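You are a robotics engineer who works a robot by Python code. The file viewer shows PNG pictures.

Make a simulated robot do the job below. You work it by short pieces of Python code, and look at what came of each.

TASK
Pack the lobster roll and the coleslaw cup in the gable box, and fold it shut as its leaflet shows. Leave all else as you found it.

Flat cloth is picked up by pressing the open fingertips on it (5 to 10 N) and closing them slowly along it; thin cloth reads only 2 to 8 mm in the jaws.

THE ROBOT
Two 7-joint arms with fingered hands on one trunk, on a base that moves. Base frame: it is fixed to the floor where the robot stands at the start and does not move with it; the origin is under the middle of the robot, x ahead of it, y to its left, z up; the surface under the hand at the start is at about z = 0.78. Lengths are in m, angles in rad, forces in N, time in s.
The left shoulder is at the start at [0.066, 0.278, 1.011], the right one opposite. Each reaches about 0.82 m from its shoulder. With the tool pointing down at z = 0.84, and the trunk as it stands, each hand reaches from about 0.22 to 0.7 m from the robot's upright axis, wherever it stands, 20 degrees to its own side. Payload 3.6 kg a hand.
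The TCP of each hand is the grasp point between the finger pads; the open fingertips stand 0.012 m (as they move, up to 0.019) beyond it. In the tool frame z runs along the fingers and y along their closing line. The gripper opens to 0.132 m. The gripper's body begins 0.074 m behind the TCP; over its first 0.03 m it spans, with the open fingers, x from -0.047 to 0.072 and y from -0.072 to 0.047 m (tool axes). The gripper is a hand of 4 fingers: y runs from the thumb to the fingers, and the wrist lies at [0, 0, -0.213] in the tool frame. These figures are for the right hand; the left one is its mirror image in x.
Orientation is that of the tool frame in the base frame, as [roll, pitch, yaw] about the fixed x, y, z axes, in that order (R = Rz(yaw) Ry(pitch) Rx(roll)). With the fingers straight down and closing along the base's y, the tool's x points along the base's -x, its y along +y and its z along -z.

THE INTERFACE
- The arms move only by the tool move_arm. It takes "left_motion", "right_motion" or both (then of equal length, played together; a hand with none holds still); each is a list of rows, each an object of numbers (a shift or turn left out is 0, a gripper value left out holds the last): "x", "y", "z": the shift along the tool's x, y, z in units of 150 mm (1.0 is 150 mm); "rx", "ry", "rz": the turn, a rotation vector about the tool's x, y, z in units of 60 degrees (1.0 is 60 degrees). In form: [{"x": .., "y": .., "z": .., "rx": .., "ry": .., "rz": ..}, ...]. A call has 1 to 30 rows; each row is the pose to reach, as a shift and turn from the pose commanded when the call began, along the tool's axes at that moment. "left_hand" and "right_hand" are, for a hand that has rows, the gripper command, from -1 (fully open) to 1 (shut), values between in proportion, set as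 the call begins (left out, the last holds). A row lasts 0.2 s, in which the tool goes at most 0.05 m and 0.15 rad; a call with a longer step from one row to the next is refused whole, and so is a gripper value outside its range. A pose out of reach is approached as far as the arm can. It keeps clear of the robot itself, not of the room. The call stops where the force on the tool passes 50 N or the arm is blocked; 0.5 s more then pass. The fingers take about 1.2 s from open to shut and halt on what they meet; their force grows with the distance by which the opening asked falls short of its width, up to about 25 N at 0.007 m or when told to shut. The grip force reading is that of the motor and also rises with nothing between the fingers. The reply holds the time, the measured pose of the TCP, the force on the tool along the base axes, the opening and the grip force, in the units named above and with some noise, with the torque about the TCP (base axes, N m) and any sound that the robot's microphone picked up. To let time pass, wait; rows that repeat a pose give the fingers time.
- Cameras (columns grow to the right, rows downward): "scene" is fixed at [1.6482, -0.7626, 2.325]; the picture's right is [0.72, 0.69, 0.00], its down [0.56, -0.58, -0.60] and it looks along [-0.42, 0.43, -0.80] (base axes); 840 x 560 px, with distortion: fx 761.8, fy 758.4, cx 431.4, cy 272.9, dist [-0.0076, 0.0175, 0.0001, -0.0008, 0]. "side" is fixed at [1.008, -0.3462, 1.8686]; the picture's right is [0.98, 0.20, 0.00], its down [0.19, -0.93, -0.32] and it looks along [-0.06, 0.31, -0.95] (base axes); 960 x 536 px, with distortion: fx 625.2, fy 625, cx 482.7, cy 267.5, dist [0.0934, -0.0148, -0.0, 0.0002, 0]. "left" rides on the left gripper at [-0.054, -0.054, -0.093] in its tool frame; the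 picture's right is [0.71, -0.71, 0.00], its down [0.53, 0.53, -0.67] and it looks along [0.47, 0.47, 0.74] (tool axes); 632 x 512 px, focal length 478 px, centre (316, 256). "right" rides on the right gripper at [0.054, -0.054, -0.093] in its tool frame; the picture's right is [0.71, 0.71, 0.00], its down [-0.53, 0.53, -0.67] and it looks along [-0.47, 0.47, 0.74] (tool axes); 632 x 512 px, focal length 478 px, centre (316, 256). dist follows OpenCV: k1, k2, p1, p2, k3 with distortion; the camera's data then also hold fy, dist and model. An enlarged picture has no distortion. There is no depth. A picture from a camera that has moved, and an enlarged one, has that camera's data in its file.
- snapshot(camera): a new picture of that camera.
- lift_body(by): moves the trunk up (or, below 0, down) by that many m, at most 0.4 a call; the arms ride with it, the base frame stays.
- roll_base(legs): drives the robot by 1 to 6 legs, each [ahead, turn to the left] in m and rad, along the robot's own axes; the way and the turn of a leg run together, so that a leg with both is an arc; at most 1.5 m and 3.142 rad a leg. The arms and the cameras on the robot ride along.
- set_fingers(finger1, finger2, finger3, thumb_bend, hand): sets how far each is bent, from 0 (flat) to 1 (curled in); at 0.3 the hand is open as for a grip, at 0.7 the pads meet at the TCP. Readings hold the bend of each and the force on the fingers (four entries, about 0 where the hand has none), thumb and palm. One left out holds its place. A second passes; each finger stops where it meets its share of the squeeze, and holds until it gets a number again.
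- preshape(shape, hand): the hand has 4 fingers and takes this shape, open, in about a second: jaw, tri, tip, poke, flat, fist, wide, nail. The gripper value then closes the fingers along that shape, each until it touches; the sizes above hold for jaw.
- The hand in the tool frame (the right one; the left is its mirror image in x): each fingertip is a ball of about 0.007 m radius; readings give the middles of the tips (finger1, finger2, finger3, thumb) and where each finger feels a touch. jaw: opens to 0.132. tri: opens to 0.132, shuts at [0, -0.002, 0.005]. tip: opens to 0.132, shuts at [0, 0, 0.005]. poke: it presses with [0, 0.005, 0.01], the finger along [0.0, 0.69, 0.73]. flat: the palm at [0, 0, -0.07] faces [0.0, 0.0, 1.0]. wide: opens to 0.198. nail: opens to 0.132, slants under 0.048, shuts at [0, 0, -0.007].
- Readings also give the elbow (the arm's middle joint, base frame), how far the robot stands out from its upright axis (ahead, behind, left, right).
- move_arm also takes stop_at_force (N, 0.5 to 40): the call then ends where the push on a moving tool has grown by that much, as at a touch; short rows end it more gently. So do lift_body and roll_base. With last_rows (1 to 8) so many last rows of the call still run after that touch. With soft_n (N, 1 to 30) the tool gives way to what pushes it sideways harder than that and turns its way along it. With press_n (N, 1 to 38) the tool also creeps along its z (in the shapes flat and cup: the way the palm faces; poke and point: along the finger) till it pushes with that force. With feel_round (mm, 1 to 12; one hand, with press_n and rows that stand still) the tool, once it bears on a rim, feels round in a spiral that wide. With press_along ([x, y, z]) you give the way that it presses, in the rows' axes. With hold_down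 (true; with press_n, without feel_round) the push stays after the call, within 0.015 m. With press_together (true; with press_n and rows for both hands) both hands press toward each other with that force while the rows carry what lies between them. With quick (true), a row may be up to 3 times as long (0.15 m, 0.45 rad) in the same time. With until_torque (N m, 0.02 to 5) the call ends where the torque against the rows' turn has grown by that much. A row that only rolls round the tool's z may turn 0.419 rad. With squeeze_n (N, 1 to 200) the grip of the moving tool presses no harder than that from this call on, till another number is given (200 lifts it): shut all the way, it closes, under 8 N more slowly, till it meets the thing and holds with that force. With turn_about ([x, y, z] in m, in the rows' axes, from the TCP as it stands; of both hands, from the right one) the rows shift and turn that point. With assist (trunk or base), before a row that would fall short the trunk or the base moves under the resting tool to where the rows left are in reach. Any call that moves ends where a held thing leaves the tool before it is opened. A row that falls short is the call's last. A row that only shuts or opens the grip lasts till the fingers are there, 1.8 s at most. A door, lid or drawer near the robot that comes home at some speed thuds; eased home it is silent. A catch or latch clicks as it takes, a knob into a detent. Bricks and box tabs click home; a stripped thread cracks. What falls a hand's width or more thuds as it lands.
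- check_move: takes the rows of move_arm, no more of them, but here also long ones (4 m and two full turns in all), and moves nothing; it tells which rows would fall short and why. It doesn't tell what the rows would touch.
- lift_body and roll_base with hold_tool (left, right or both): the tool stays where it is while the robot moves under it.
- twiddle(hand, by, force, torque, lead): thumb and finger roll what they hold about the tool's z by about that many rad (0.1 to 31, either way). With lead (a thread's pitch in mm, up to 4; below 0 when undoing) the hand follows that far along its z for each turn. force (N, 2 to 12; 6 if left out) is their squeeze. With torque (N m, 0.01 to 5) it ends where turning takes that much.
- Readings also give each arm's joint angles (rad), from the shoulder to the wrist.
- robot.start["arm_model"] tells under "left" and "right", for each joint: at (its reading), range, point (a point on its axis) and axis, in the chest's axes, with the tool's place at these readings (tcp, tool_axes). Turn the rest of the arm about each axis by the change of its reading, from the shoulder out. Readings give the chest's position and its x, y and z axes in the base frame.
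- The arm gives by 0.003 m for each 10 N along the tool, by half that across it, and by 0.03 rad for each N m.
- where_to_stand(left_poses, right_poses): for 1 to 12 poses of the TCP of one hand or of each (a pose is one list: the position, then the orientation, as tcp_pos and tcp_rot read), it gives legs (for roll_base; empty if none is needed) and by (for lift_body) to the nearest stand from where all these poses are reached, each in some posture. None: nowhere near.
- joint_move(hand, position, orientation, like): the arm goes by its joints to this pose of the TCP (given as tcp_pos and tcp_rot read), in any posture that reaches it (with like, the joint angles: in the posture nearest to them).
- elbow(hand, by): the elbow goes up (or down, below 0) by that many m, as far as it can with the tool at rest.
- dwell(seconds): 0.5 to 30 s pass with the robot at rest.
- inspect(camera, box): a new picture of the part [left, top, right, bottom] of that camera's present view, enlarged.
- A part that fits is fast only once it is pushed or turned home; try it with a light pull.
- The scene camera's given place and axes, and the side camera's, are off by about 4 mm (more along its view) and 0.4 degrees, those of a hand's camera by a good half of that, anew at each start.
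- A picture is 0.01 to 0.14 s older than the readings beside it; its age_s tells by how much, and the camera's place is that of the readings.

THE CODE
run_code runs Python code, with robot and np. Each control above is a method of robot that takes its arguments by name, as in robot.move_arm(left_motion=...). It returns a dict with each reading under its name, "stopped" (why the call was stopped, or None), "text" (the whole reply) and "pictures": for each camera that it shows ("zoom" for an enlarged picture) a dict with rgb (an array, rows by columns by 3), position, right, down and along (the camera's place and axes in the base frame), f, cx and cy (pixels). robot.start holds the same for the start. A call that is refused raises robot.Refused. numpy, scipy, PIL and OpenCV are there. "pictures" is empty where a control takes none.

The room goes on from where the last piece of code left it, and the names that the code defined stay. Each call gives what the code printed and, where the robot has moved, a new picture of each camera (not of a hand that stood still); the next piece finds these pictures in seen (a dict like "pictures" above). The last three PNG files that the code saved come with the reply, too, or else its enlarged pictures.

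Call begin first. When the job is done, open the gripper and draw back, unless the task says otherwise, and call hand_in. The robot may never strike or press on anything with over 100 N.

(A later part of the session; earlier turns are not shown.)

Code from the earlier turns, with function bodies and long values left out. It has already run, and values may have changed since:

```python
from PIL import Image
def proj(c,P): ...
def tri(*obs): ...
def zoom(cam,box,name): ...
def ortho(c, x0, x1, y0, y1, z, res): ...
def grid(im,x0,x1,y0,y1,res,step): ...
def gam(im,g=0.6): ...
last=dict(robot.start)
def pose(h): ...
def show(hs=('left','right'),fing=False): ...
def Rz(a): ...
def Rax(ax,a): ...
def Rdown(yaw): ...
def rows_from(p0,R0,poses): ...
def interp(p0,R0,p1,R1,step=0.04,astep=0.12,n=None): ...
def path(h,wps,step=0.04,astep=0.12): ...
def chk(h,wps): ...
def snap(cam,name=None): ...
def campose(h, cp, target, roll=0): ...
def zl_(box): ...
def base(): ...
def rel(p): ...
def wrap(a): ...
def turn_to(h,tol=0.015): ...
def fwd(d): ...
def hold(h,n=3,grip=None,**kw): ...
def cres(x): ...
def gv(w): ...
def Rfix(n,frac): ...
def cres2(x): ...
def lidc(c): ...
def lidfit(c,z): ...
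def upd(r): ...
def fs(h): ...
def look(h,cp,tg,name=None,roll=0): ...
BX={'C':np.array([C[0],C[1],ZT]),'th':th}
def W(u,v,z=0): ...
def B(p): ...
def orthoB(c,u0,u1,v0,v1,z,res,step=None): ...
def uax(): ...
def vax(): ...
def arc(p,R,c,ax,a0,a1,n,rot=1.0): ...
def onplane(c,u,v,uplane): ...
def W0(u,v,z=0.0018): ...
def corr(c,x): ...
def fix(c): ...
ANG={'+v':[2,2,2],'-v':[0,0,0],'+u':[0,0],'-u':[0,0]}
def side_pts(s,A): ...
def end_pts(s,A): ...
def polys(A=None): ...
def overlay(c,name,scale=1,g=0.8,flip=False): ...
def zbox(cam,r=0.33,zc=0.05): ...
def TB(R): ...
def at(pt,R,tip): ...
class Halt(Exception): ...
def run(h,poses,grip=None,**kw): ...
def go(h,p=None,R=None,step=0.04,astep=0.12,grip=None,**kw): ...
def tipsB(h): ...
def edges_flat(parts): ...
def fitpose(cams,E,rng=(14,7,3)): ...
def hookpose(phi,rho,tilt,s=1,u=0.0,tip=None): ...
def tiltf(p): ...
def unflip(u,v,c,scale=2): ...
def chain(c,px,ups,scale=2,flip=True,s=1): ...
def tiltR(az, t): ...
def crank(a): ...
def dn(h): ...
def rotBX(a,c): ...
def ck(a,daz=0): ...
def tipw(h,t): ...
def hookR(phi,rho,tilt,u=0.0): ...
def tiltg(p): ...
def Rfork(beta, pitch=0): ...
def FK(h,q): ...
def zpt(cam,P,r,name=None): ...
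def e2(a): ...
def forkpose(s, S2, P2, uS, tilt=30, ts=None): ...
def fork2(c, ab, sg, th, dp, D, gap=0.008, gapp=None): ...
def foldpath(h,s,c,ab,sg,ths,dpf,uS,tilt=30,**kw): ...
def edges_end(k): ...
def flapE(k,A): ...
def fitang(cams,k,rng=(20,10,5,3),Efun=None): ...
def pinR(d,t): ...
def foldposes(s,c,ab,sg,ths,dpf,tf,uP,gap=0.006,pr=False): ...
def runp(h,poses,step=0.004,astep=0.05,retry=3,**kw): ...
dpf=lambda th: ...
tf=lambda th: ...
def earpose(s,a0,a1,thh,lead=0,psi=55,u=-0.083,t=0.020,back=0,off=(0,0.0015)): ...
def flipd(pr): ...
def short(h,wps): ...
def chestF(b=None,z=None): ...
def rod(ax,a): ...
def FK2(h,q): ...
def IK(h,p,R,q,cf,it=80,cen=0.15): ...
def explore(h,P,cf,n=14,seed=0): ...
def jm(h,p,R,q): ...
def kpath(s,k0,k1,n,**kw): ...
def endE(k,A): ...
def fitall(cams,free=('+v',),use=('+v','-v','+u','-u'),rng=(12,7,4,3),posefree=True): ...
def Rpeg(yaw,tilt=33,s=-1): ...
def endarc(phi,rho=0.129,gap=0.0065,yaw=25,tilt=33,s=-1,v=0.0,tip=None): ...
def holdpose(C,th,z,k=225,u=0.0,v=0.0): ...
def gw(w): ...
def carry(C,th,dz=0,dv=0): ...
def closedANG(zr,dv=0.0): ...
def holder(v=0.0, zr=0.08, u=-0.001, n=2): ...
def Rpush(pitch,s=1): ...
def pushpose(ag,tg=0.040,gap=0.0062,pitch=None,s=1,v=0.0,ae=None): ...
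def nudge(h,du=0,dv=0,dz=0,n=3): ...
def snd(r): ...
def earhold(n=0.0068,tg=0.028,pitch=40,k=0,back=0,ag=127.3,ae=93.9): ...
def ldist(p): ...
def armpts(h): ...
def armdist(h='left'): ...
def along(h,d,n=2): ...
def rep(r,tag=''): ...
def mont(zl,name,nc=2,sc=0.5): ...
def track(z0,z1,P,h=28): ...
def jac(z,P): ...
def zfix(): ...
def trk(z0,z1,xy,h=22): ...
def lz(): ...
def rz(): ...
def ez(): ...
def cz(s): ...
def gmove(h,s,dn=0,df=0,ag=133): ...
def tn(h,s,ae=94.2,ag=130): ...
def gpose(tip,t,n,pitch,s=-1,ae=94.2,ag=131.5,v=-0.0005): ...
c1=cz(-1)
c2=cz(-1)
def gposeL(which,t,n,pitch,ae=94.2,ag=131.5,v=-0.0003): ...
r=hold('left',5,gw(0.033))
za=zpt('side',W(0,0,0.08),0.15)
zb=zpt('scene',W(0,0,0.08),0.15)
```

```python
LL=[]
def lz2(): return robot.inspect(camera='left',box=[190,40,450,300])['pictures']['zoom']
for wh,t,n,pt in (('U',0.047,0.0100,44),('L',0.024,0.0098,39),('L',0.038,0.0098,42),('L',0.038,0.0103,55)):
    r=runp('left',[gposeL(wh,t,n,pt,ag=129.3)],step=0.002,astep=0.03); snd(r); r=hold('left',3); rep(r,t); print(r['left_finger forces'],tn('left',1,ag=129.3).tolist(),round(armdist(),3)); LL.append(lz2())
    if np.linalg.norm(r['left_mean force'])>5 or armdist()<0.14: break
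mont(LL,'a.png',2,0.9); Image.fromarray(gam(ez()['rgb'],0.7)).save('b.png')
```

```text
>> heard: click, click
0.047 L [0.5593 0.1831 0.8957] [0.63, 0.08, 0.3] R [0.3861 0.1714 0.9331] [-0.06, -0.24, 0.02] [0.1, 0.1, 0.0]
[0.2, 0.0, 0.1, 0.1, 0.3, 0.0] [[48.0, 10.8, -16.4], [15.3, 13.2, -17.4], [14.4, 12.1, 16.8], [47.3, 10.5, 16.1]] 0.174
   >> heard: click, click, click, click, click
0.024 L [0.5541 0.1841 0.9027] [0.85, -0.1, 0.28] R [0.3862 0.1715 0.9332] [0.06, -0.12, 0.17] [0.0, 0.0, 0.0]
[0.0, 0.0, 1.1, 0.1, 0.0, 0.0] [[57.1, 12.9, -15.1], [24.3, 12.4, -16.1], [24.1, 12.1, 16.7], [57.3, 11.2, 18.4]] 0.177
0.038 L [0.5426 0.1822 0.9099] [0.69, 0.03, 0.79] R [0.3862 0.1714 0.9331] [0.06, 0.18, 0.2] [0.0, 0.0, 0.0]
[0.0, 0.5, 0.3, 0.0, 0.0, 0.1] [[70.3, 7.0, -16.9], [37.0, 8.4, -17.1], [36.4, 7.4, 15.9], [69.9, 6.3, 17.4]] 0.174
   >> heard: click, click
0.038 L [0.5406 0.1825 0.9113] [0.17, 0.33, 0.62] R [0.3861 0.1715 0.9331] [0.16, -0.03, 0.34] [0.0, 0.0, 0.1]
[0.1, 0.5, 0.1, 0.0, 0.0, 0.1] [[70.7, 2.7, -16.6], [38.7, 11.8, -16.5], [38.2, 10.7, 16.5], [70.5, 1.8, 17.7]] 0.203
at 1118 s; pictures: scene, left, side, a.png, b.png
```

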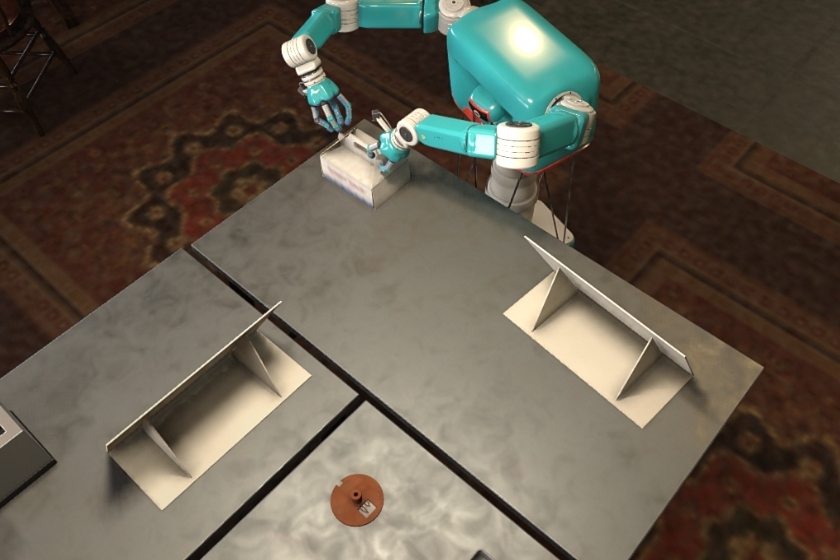

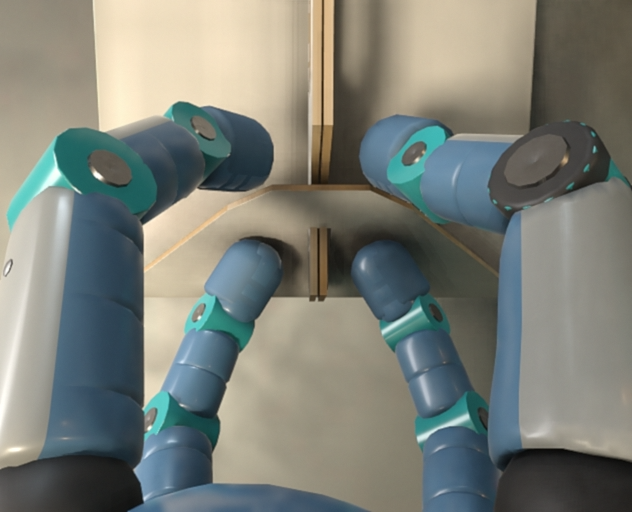

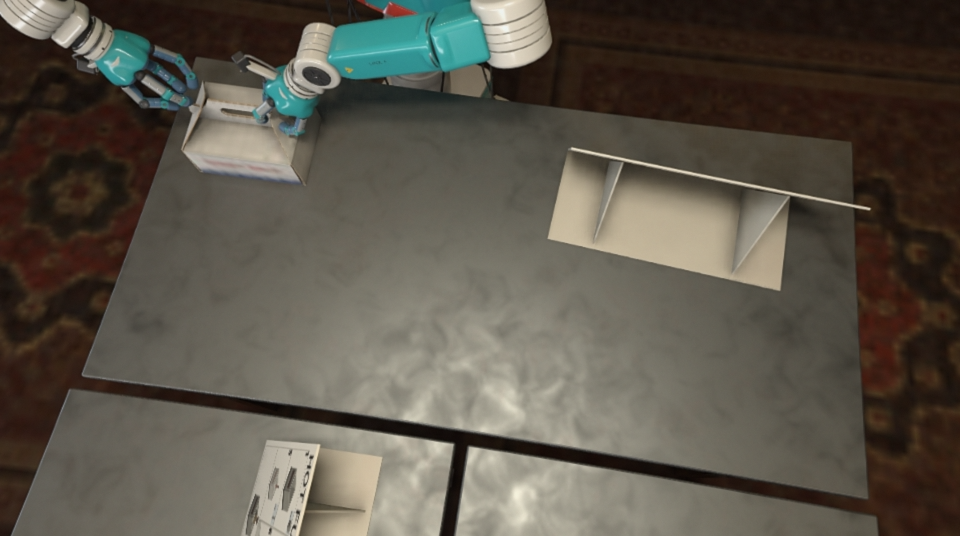

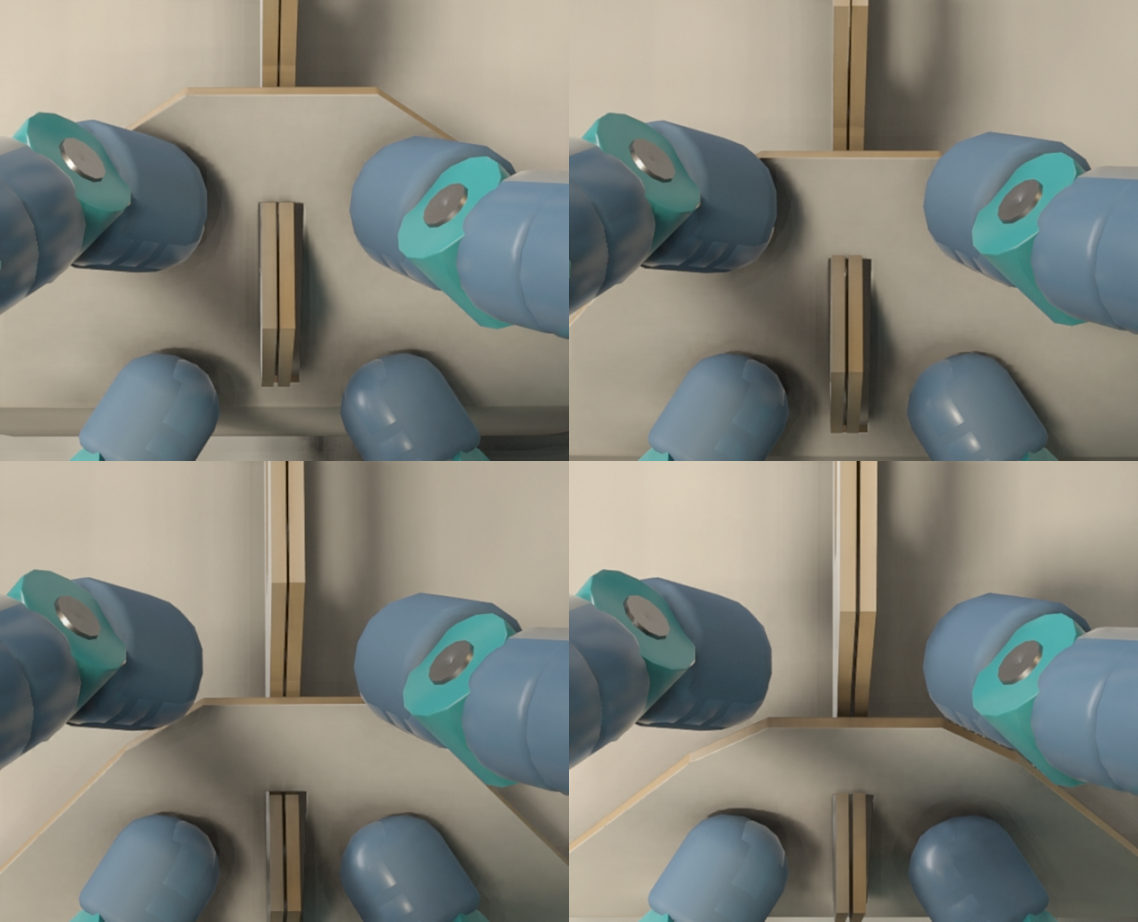

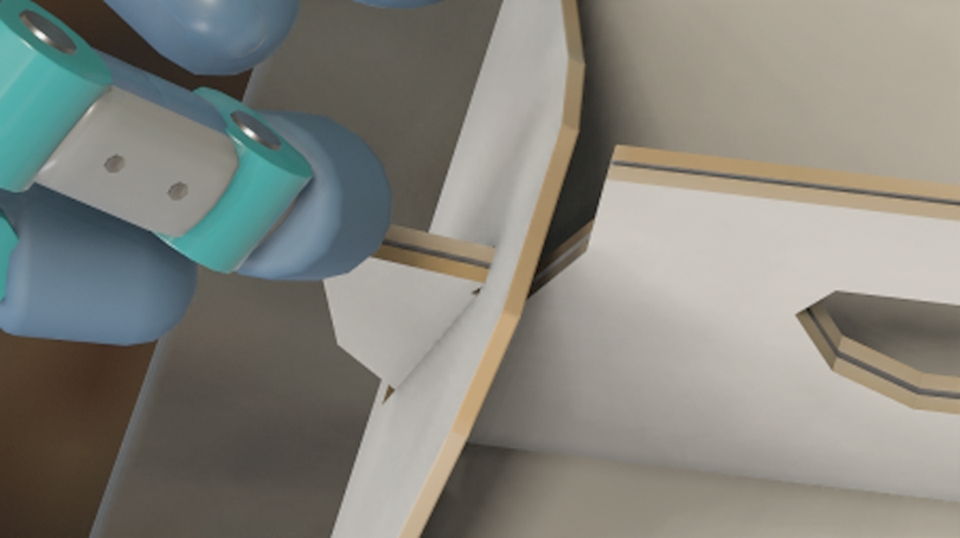

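```python
def cz1(): return zpt('side',W(0.097,-0.072,0.075),0.025)
def lz3(): return robot.inspect(camera='left',box=[230,130,410,310])['pictures']['zoom']
r=gmove('left',1,dn=0.0025,df=0.002,ag=130); r=hold('left',3); rep(r,'in'); print(r['left_finger forces'],tn('left',1,ag=131).tolist())
CC=[];LL=[]
for k in range(4):
    ff=last['left_finger forces']; low=ff[1]+ff[2]
    r=gmove('left',1,dn=(-0.0005 if low>2.2 else 0.0006 if low<1.0 else 0),df=0.0016,ag=133); r=hold('left',3); rep(r,k); print(r['left_finger forces'],tn('left',1,ag=131).tolist()); CC.append(cz1()); LL.append(lz3())
    if np.linalg.norm(r['left_mean force'])>6: break
mont(CC,'a.png',2,0.6); mont(LL,'b.png',2,0.9)
```

```text
in L [0.54   0.1819 0.9084] [1.28, -0.76, 2.55] R [0.3863 0.1715 0.9332] [0.07, -0.25, 0.1] [0.0, 0.1, 0.0]
[0.1, 2.8, 0.2, 0.0, 0.1, 0.0] [[68.9, 2.5, -17.2], [36.7, 10.6, -17.1], [36.0, 9.4, 15.9], [68.6, 1.5, 17.1]]
0 L [0.5411 0.1825 0.9074] [2.0, 0.13, 2.55] R [0.3863 0.1716 0.9332] [-0.08, 0.16, 0.15] [0.1, 0.0, 0.1]
[0.0, 3.0, 0.4, 0.0, 0.1, 0.0] [[67.3, 2.7, -16.7], [34.2, 10.7, -16.4], [34.6, 9.6, 16.5], [67.2, 1.7, 17.6]]
1 L [0.5419 0.1811 0.9063] [0.34, -0.12, 1.64] R [0.3862 0.1715 0.9332] [-0.03, 0.14, -0.17] [0.0, 0.0, 0.0]
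[0.0, 1.0, 0.4, 0.1, 0.6, 0.0] [[66.0, 2.4, -18.1], [32.6, 10.2, -17.1], [33.3, 9.5, 15.0], [65.2, 2.6, 14.6]]
2 L [0.5418 0.1821 0.9062] [0.73, 0.64, 2.9] R [0.3862 0.1716 0.9332] [0.2, -0.06, -0.06] [0.0, 0.1, 0.1]
[0.0, 2.0, 0.1, 0.0, 1.2, 0.0] [[66.0, 2.4, -17.1], [32.6, 10.1, -16.1], [33.2, 9.3, 16.0], [66.1, 2.0, 16.5]]
3 L [0.5442 0.1818 0.906 ] [-0.18, 0.93, 2.78] R [0.3862 0.1717 0.9333] [-0.43, -0.06, 0.26] [0.0, 0.0, 0.0]
[0.2, 0.0, 2.4, 0.0, 2.0, 0.1] [[64.3, 4.1, -17.6], [31.0, 11.4, -17.0], [31.5, 11.0, 15.5], [64.3, 3.5, 16.0]]
at 1126 s; pictures: scene, left, side, a.png, b.png
```

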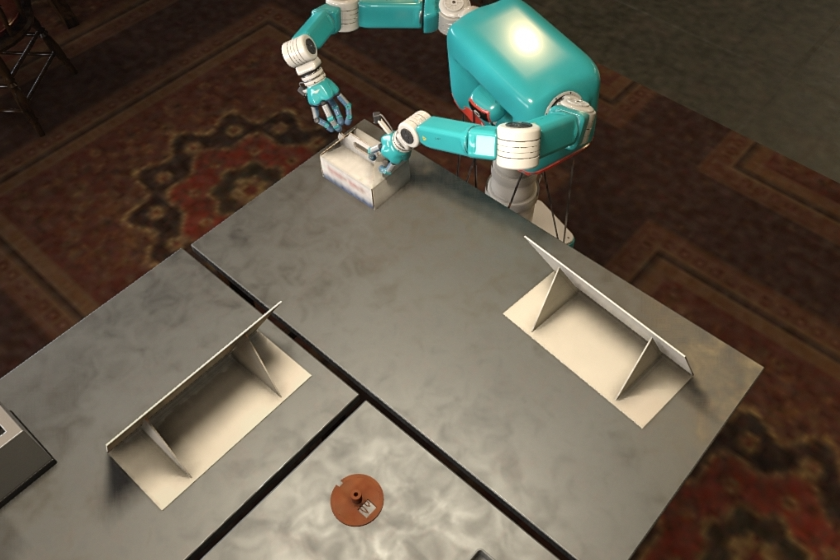

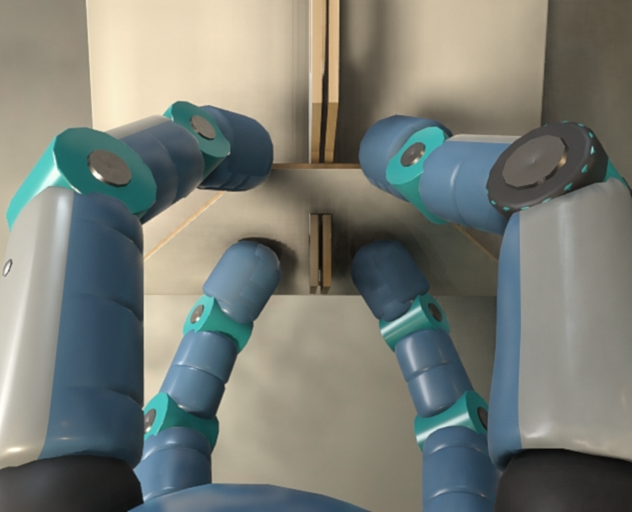

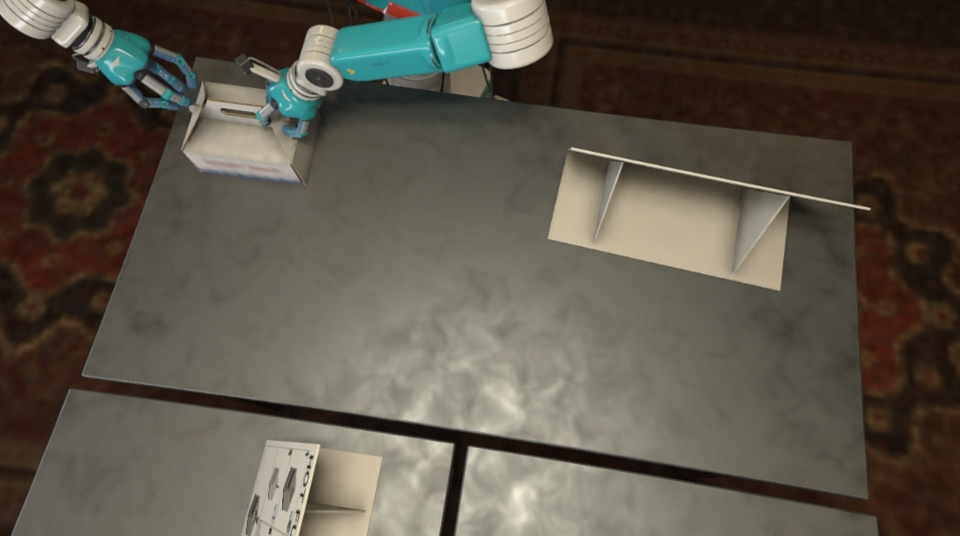

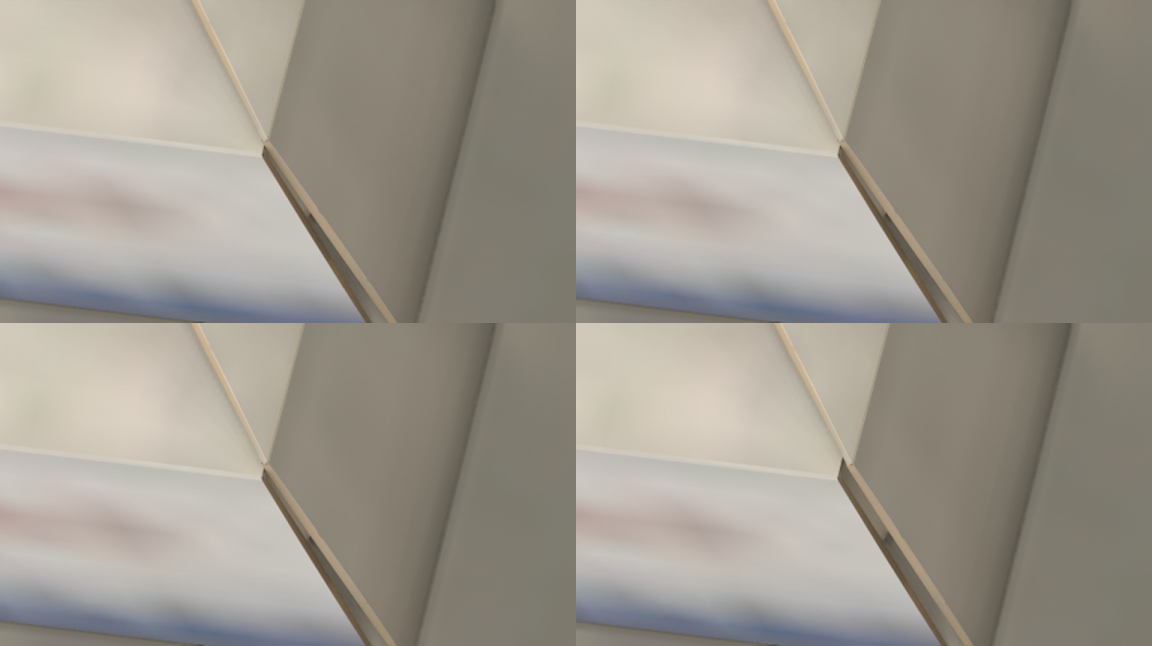

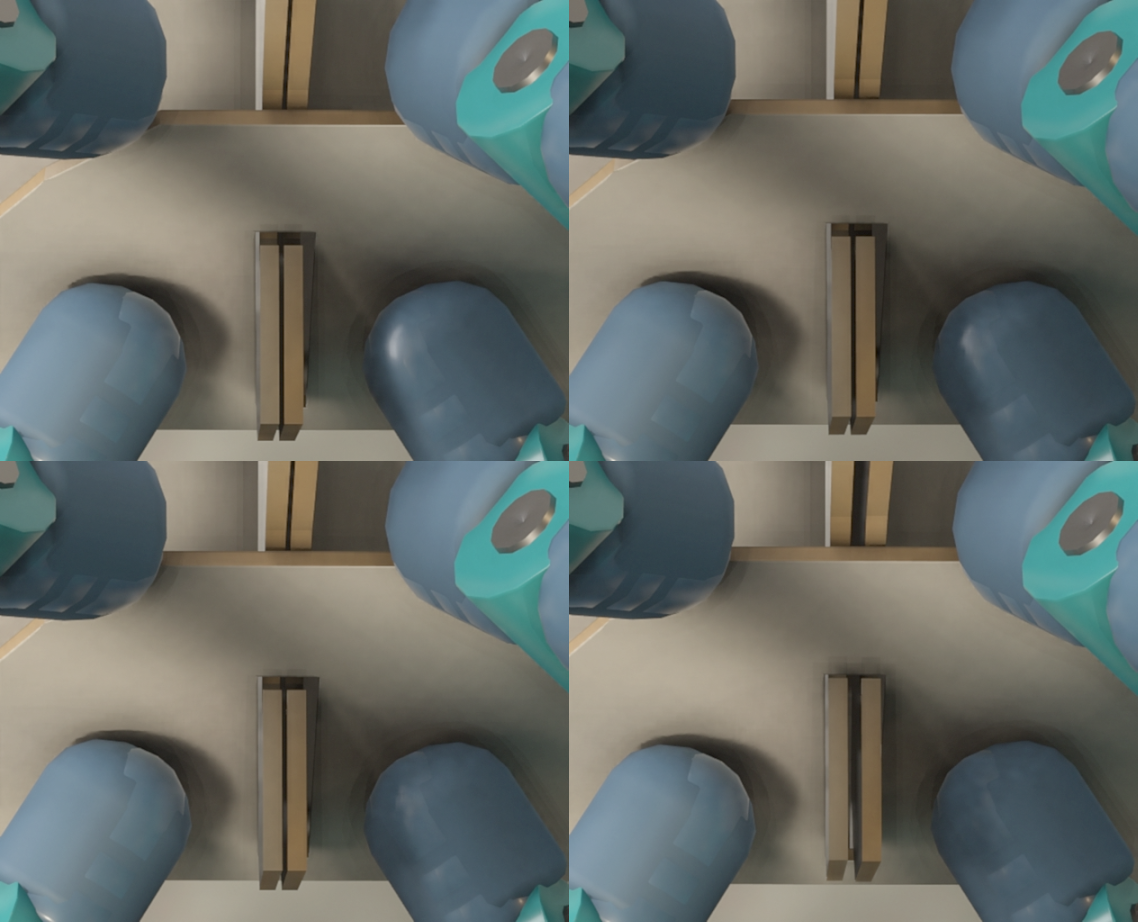

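```python
CC=[];LL=[]
for k in range(4):
    ff=last['left_finger forces']; low=ff[1]+ff[2]
    r=gmove('left',1,dn=(-0.0004 if low>2.6 else 0.0004 if low<0.6 else 0),df=0.0013,ag=134); r=hold('left',3); rep(r,k); print(r['left_finger forces'],tn('left',1,ag=131).tolist()); CC.append(cz1()); LL.append(lz3())
    if np.linalg.norm(r['left_mean force'])>5.5: break
mont(CC,'a.png',2,0.6); mont(LL,'b.png',2,0.9); Image.fromarray(gam(ez()['rgb'],0.7)).save('c.png')
```

```text
0 L [0.5454 0.1805 0.9043] [-0.27, 0.29, 3.34] R [0.3861 0.1716 0.9332] [-0.18, -0.12, 0.01] [0.0, 0.0, 0.0]
[0.1, 0.0, 1.9, 0.0, 2.6, 0.0] [[61.2, 3.7, -18.4], [29.9, 11.5, -17.8], [29.4, 10.7, 14.1], [61.0, 1.6, 15.3]]
1 L [0.5471 0.1837 0.9029] [0.47, 1.21, 4.86] R [0.3862 0.1717 0.9333] [0.03, -0.07, 0.27] [0.0, 0.1, 0.0]
[0.6, 0.1, 2.7, 0.0, 1.9, 0.0] [[59.4, 3.3, -16.4], [27.5, 12.0, -14.7], [27.1, 11.2, 17.2], [60.0, 3.6, 17.2]]
2 L [0.5482 0.1828 0.904 ] [-1.11, 0.86, 4.43] R [0.386  0.1717 0.9333] [-0.09, -0.08, 0.04] [0.1, 0.1, 0.0]
[1.1, 0.0, 0.1, 0.0, 4.1, 0.1] [[59.5, 5.6, -16.4], [27.7, 13.5, -15.7], [27.3, 14.5, 16.0], [59.4, 3.9, 17.4]]
3 L [0.5484 0.1831 0.9034] [-0.39, 0.49, 7.0] R [0.3862 0.1718 0.9328] [-0.08, -0.21, 0.18] [0.1, 0.0, 0.0]
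[2.5, 0.1, 0.2, 0.1, 5.1, 0.0] [[58.9, 5.4, -16.1], [27.1, 13.2, -15.4], [26.7, 14.2, 16.3], [58.7, 4.7, 16.5]]
at 1133 s; pictures: scene, left, side, a.png, b.png, c.png
```

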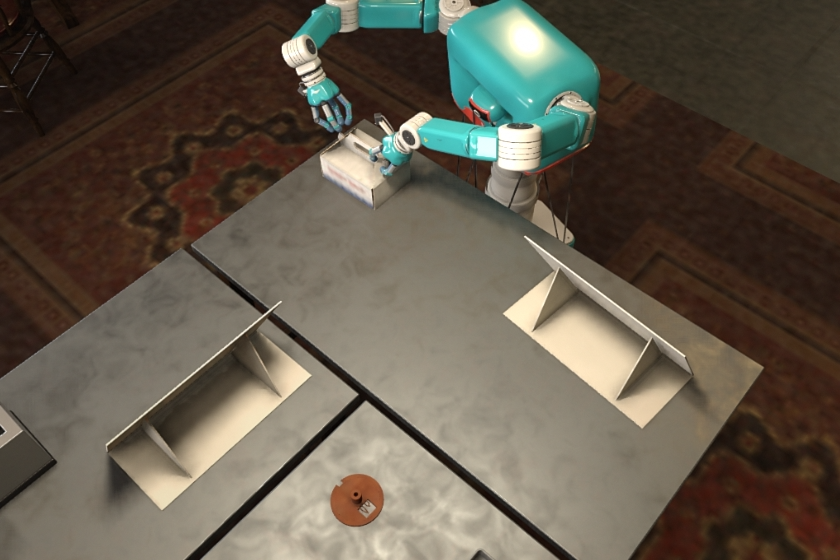

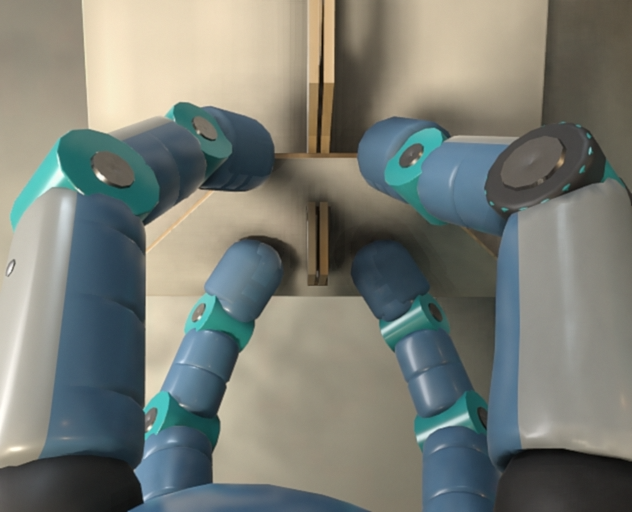

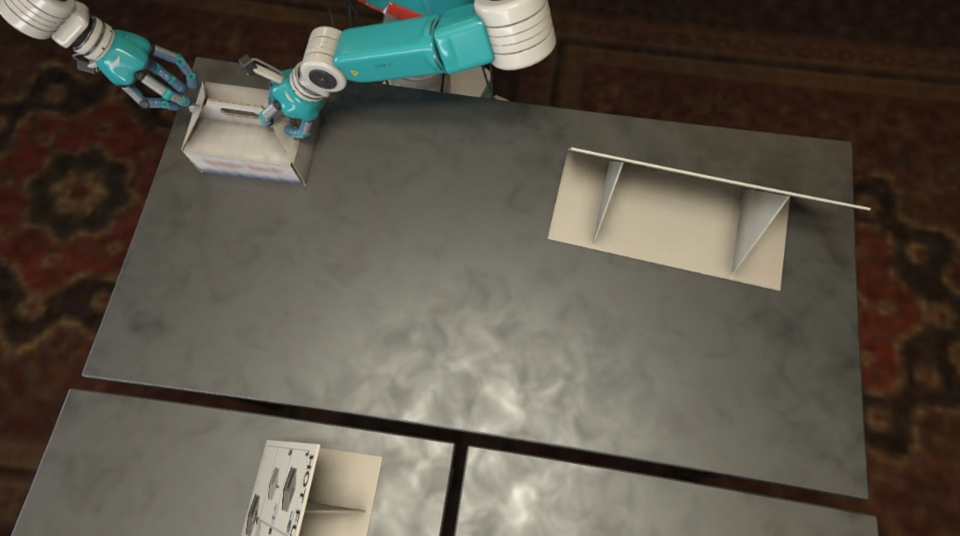

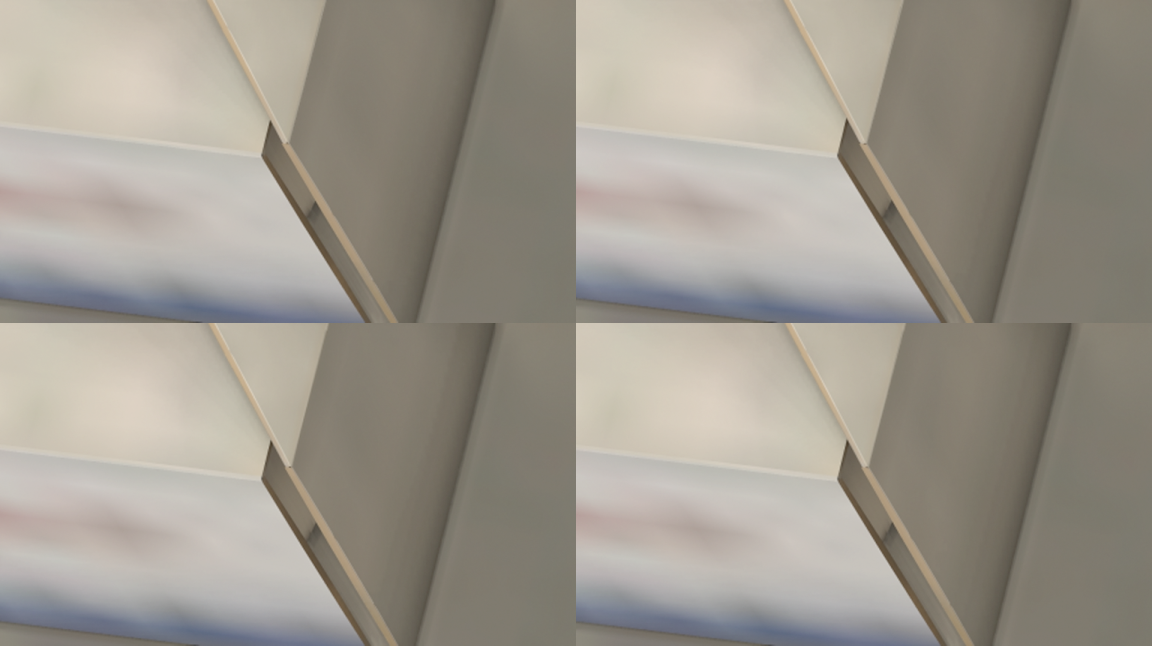

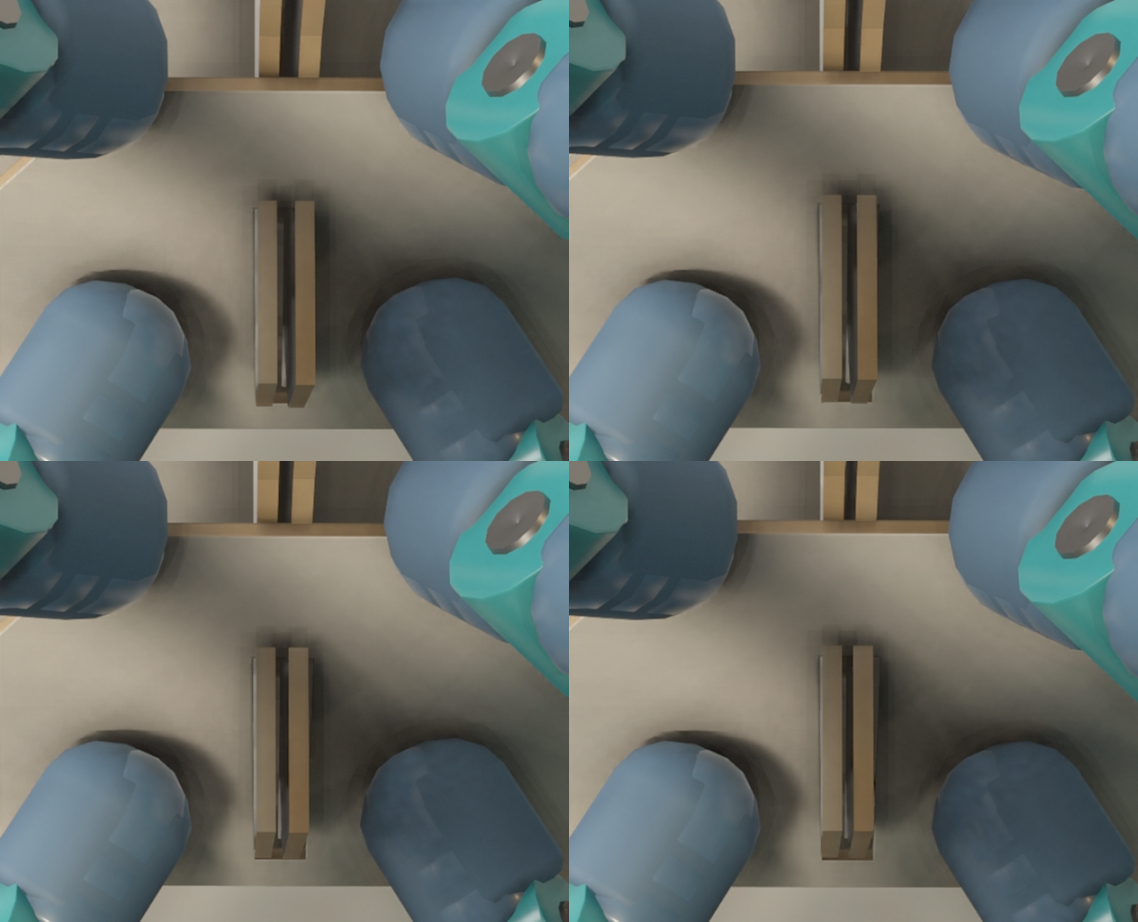

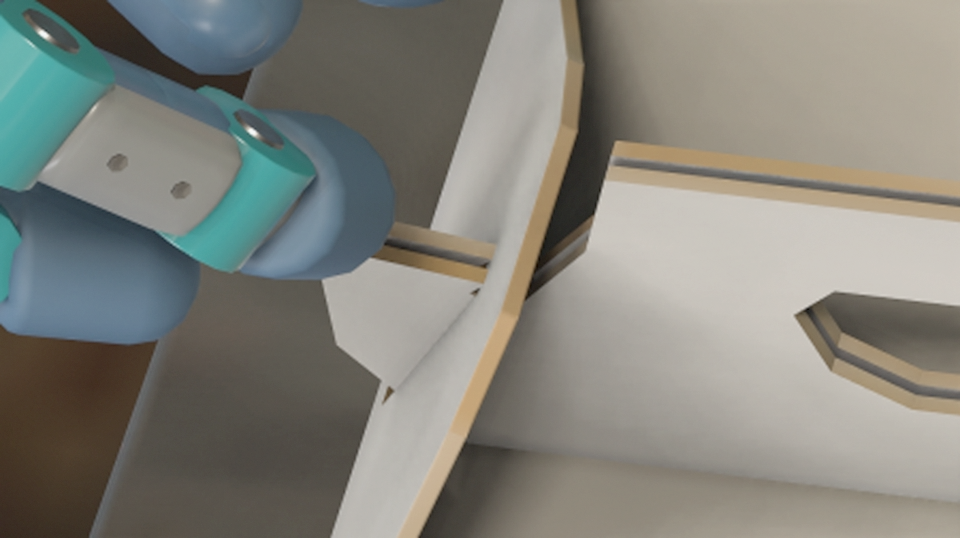

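```python
r=robot.dwell(seconds=3)
CC=[];LL=[]
for k in range(4):
    r=gmove('left',1,df=-0.0013,ag=134); r=hold('left',3); rep(r,k); print(r['left_finger forces'])
    if np.linalg.norm(r['left_mean force'])<3: break
CC.append(cz1()); LL.append(lz3())
for k in range(6):
    r=gmove('left',1,dn=-0.0014,ag=134); r=hold('left',3); rep(r,k); print(r['left_finger forces'],tn('left',1,ag=131).tolist())
    if k%2: CC.append(cz1()); LL.append(lz3())
mont(CC,'a.png',2,0.6); mont(LL,'b.png',2,0.9); Image.fromarray(gam(ez()['rgb'],0.7)).save('c.png')
```

```text
0 L [0.5483 0.1816 0.9032] [0.47, 1.3, 6.39] R [0.3862 0.1718 0.9329] [0.13, 0.1, -0.15] [0.0, 0.0, 0.0]
[2.9, 0.1, 0.1, 0.0, 4.1, 0.0]
1 L [0.5474 0.1815 0.9033] [0.35, 0.84, 3.69] R [0.3862 0.1717 0.9334] [-0.27, -0.05, 0.27] [0.1, 0.0, 0.0]
[1.2, 0.0, 0.1, 0.1, 3.2, 0.0]
2 L [0.5447 0.1824 0.9029] [1.8, 1.04, 2.96] R [0.3862 0.1716 0.9333] [-0.03, -0.37, -0.25] [0.1, 0.0, 0.0]
[0.3, 0.0, 2.1, 0.1, 0.9, 0.1]
3 L [0.5442 0.1815 0.904 ] [2.09, 1.27, 2.76] R [0.3863 0.1716 0.9333] [-0.08, 0.05, -0.16] [0.0, 0.1, 0.0]
[0.1, 0.0, 2.1, 0.1, 1.4, 0.1]
0 L [0.5456 0.1821 0.9045] [0.11, 0.97, 1.81] R [0.3861 0.1716 0.9332] [0.06, -0.06, -0.05] [0.1, 0.0, 0.0]
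[0.1, 0.1, 0.0, 0.1, 2.5, 0.1] [[61.1, 3.3, -16.6], [29.8, 11.9, -16.2], [30.0, 11.9, 15.5], [60.8, 2.7, 16.6]]
1 L [0.5471 0.1834 0.9056] [-0.34, 0.59, 1.31] R [0.3861 0.1716 0.9332] [-0.3, 0.45, -0.14] [0.0, 0.0, 0.0]
[0.0, 0.0, 0.0, 0.0, 1.8, 0.1] [[60.9, 5.3, -15.4], [29.6, 13.8, -15.0], [29.8, 13.9, 16.7], [61.0, 5.4, 17.3]]
2 L [0.5471 0.1821 0.907 ] [0.16, 0.03, 0.51] R [0.3861 0.1714 0.9331] [0.12, -0.3, -0.19] [0.1, 0.0, 0.0]
[0.1, 0.1, 0.1, 0.1, 0.4, 0.1] [[62.0, 6.0, -16.7], [30.7, 14.7, -16.3], [30.9, 14.8, 15.4], [62.1, 6.3, 16.0]]
3 L [0.5498 0.1818 0.9065] [0.31, -0.01, 0.59] R [0.3861 0.1714 0.9331] [-0.19, -0.01, -0.12] [0.0, 0.0, 0.1]
[0.0, 0.1, 0.1, 0.0, 0.4, 0.1] [[59.9, 7.7, -17.2], [28.6, 16.4, -16.8], [28.8, 16.5, 14.9], [59.9, 8.0, 15.5]]
4 L [0.5492 0.1819 0.908 ] [-0.05, 0.04, 0.25] R [0.3861 0.1714 0.9331] [0.13, -0.32, 0.02] [0.1, 0.0, 0.0]
[0.0, 0.0, 0.0, 0.1, 0.4, 0.0] [[61.4, 8.3, -17.0], [30.1, 16.9, -16.7], [30.3, 17.0, 15.1], [61.5, 9.0, 16.0]]
5 L [0.5499 0.1825 0.9087] [-0.17, 0.25, 0.07] R [0.3861 0.1714 0.9331] [0.04, -0.26, -0.31] [0.0, 0.0, 0.0]
[0.0, 0.0, 0.0, 0.0, 0.0, 0.0] [[61.4, 9.3, -16.5], [30.1, 17.9, -16.1], [30.4, 18.0, 15.6], [62.5, 9.6, 16.4]]
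at 1152 s; pictures: scene, left, side, a.png, b.png, c.png
```

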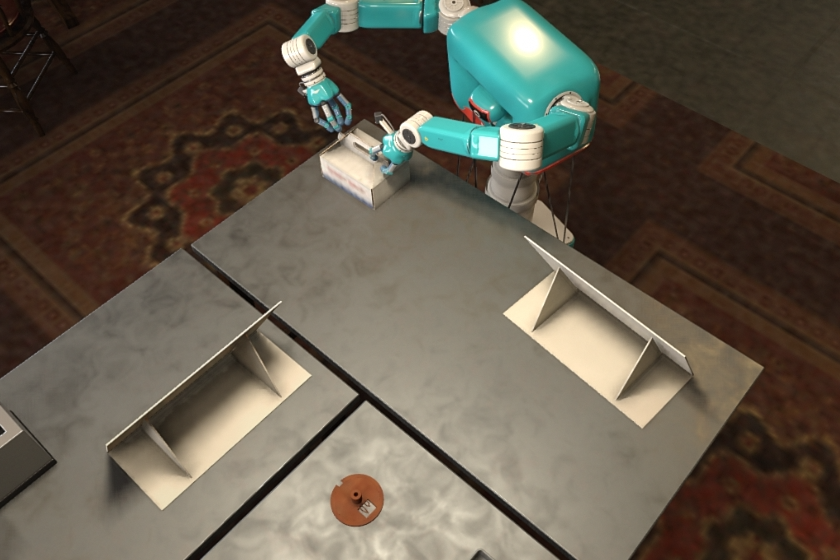

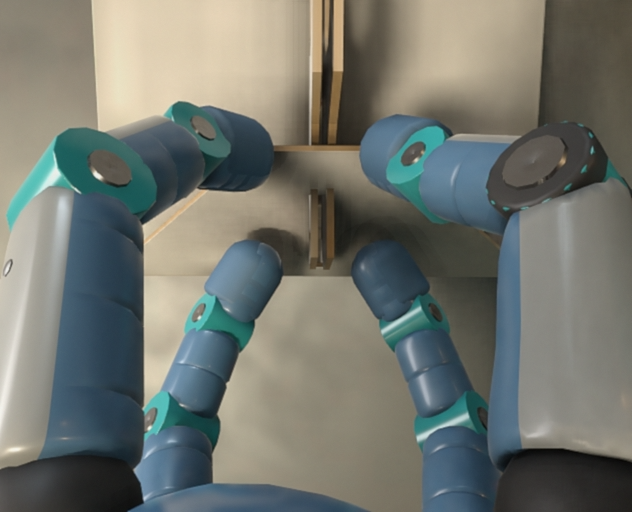

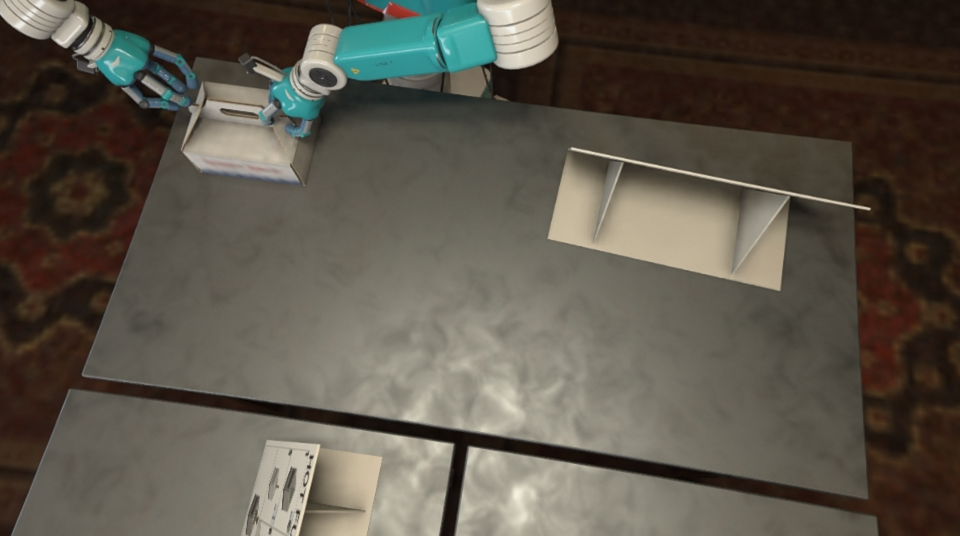

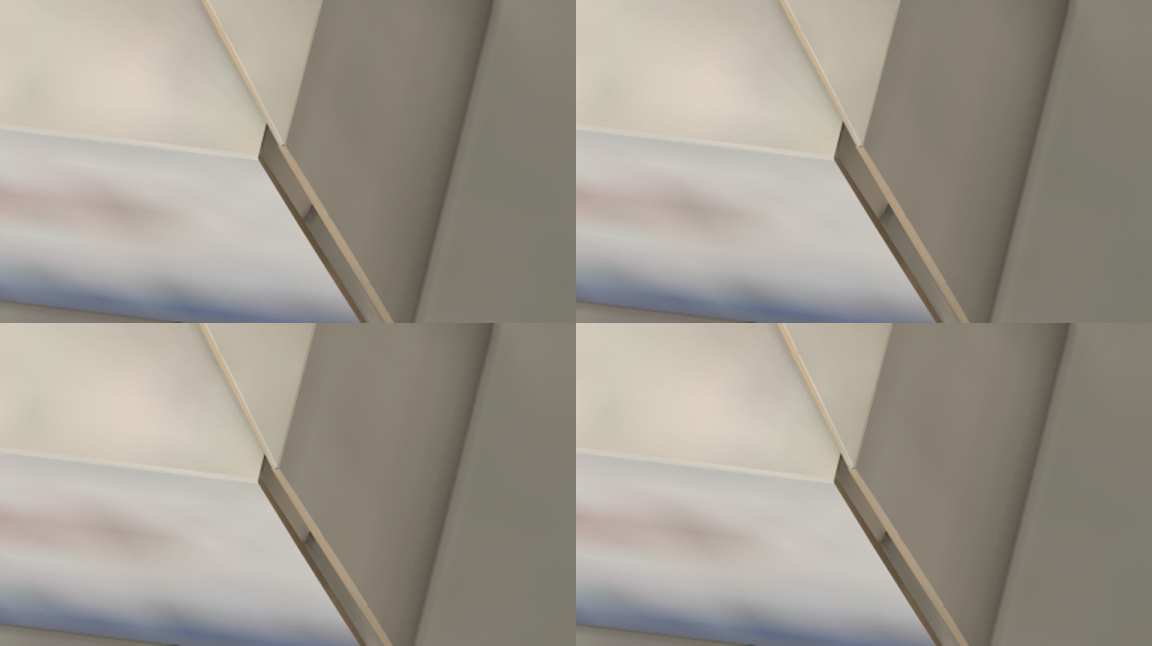

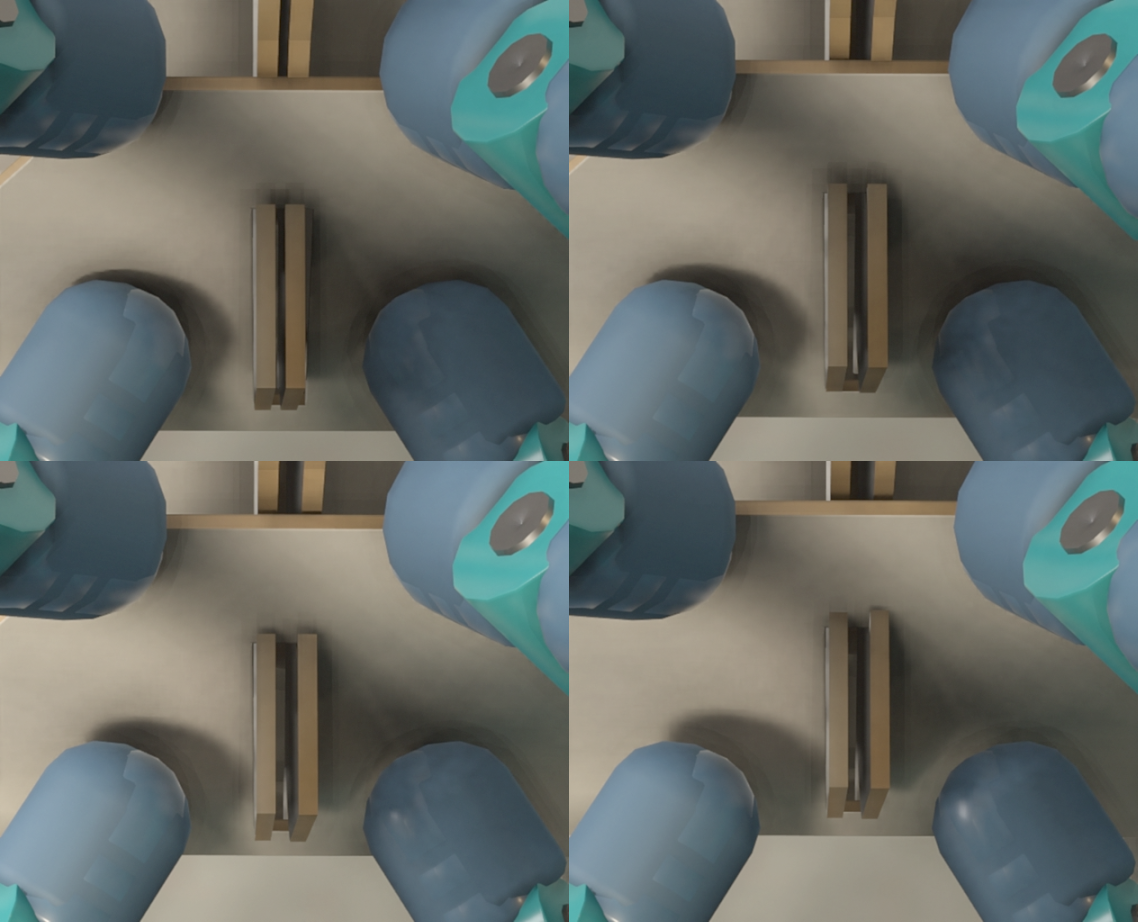

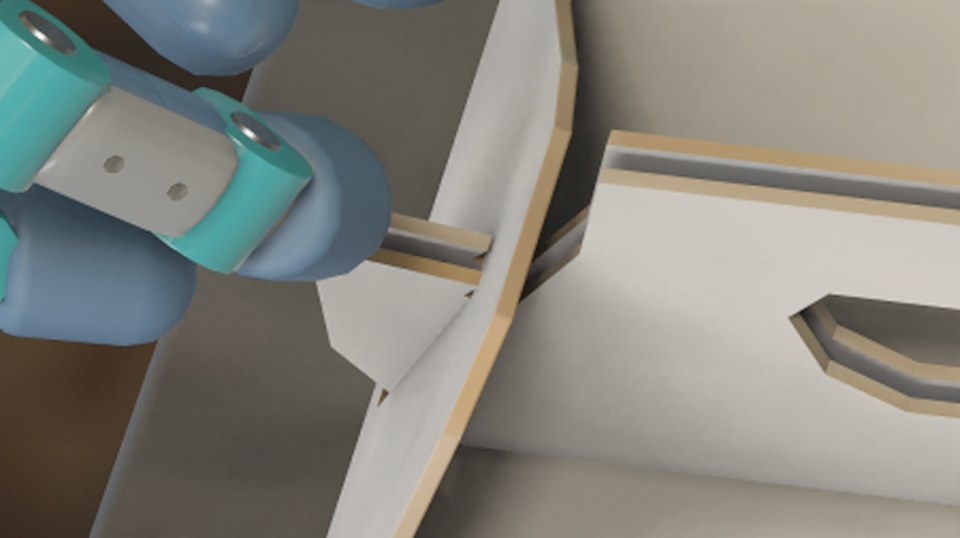

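```python
r=along('left',-0.004,2); r=along('left',-0.045,8); rep(r,'L back'); print(armdist())
r=along('right',-0.04,8); rep(r,'R back')
def views(): return [zpt('side',W(-0.075,0,0.112),0.035),zpt('side',W(0.075,0,0.112),0.035),cz(-1),cz1()]
V0=views(); zA=zpt('side',W(0,0,0.08),0.14)
r=robot.dwell(seconds=30); snd(r); upd(r)
V1=views(); zB=zpt('side',W(0,0,0.08),0.14)
mont([V0[0],V0[1],V1[0],V1[1]],'a.png',2,0.75); mont([V0[2],V0[3],V1[2],V1[3]],'b.png',2,0.6); Image.fromarray(gam(zB['rgb'],0.7)).save('c.png')
```

```text
L back L [0.5786 0.1854 0.9487] [-0.5, 0.4, 0.5] R [0.3861 0.1715 0.9332] [-0.8, -0.5, -0.6] [0.0, 0.1, 0.0]
0.20197628252244304
R back L [0.5789 0.185  0.9489] [0.2, -0.4, -0.5] R [0.3648 0.1712 0.968 ] [0.7, -1.5, -0.6] [0.0, 0.0, 0.0]
at 1187 s; pictures: scene, right, left, side, a.png, b.png, c.png
```

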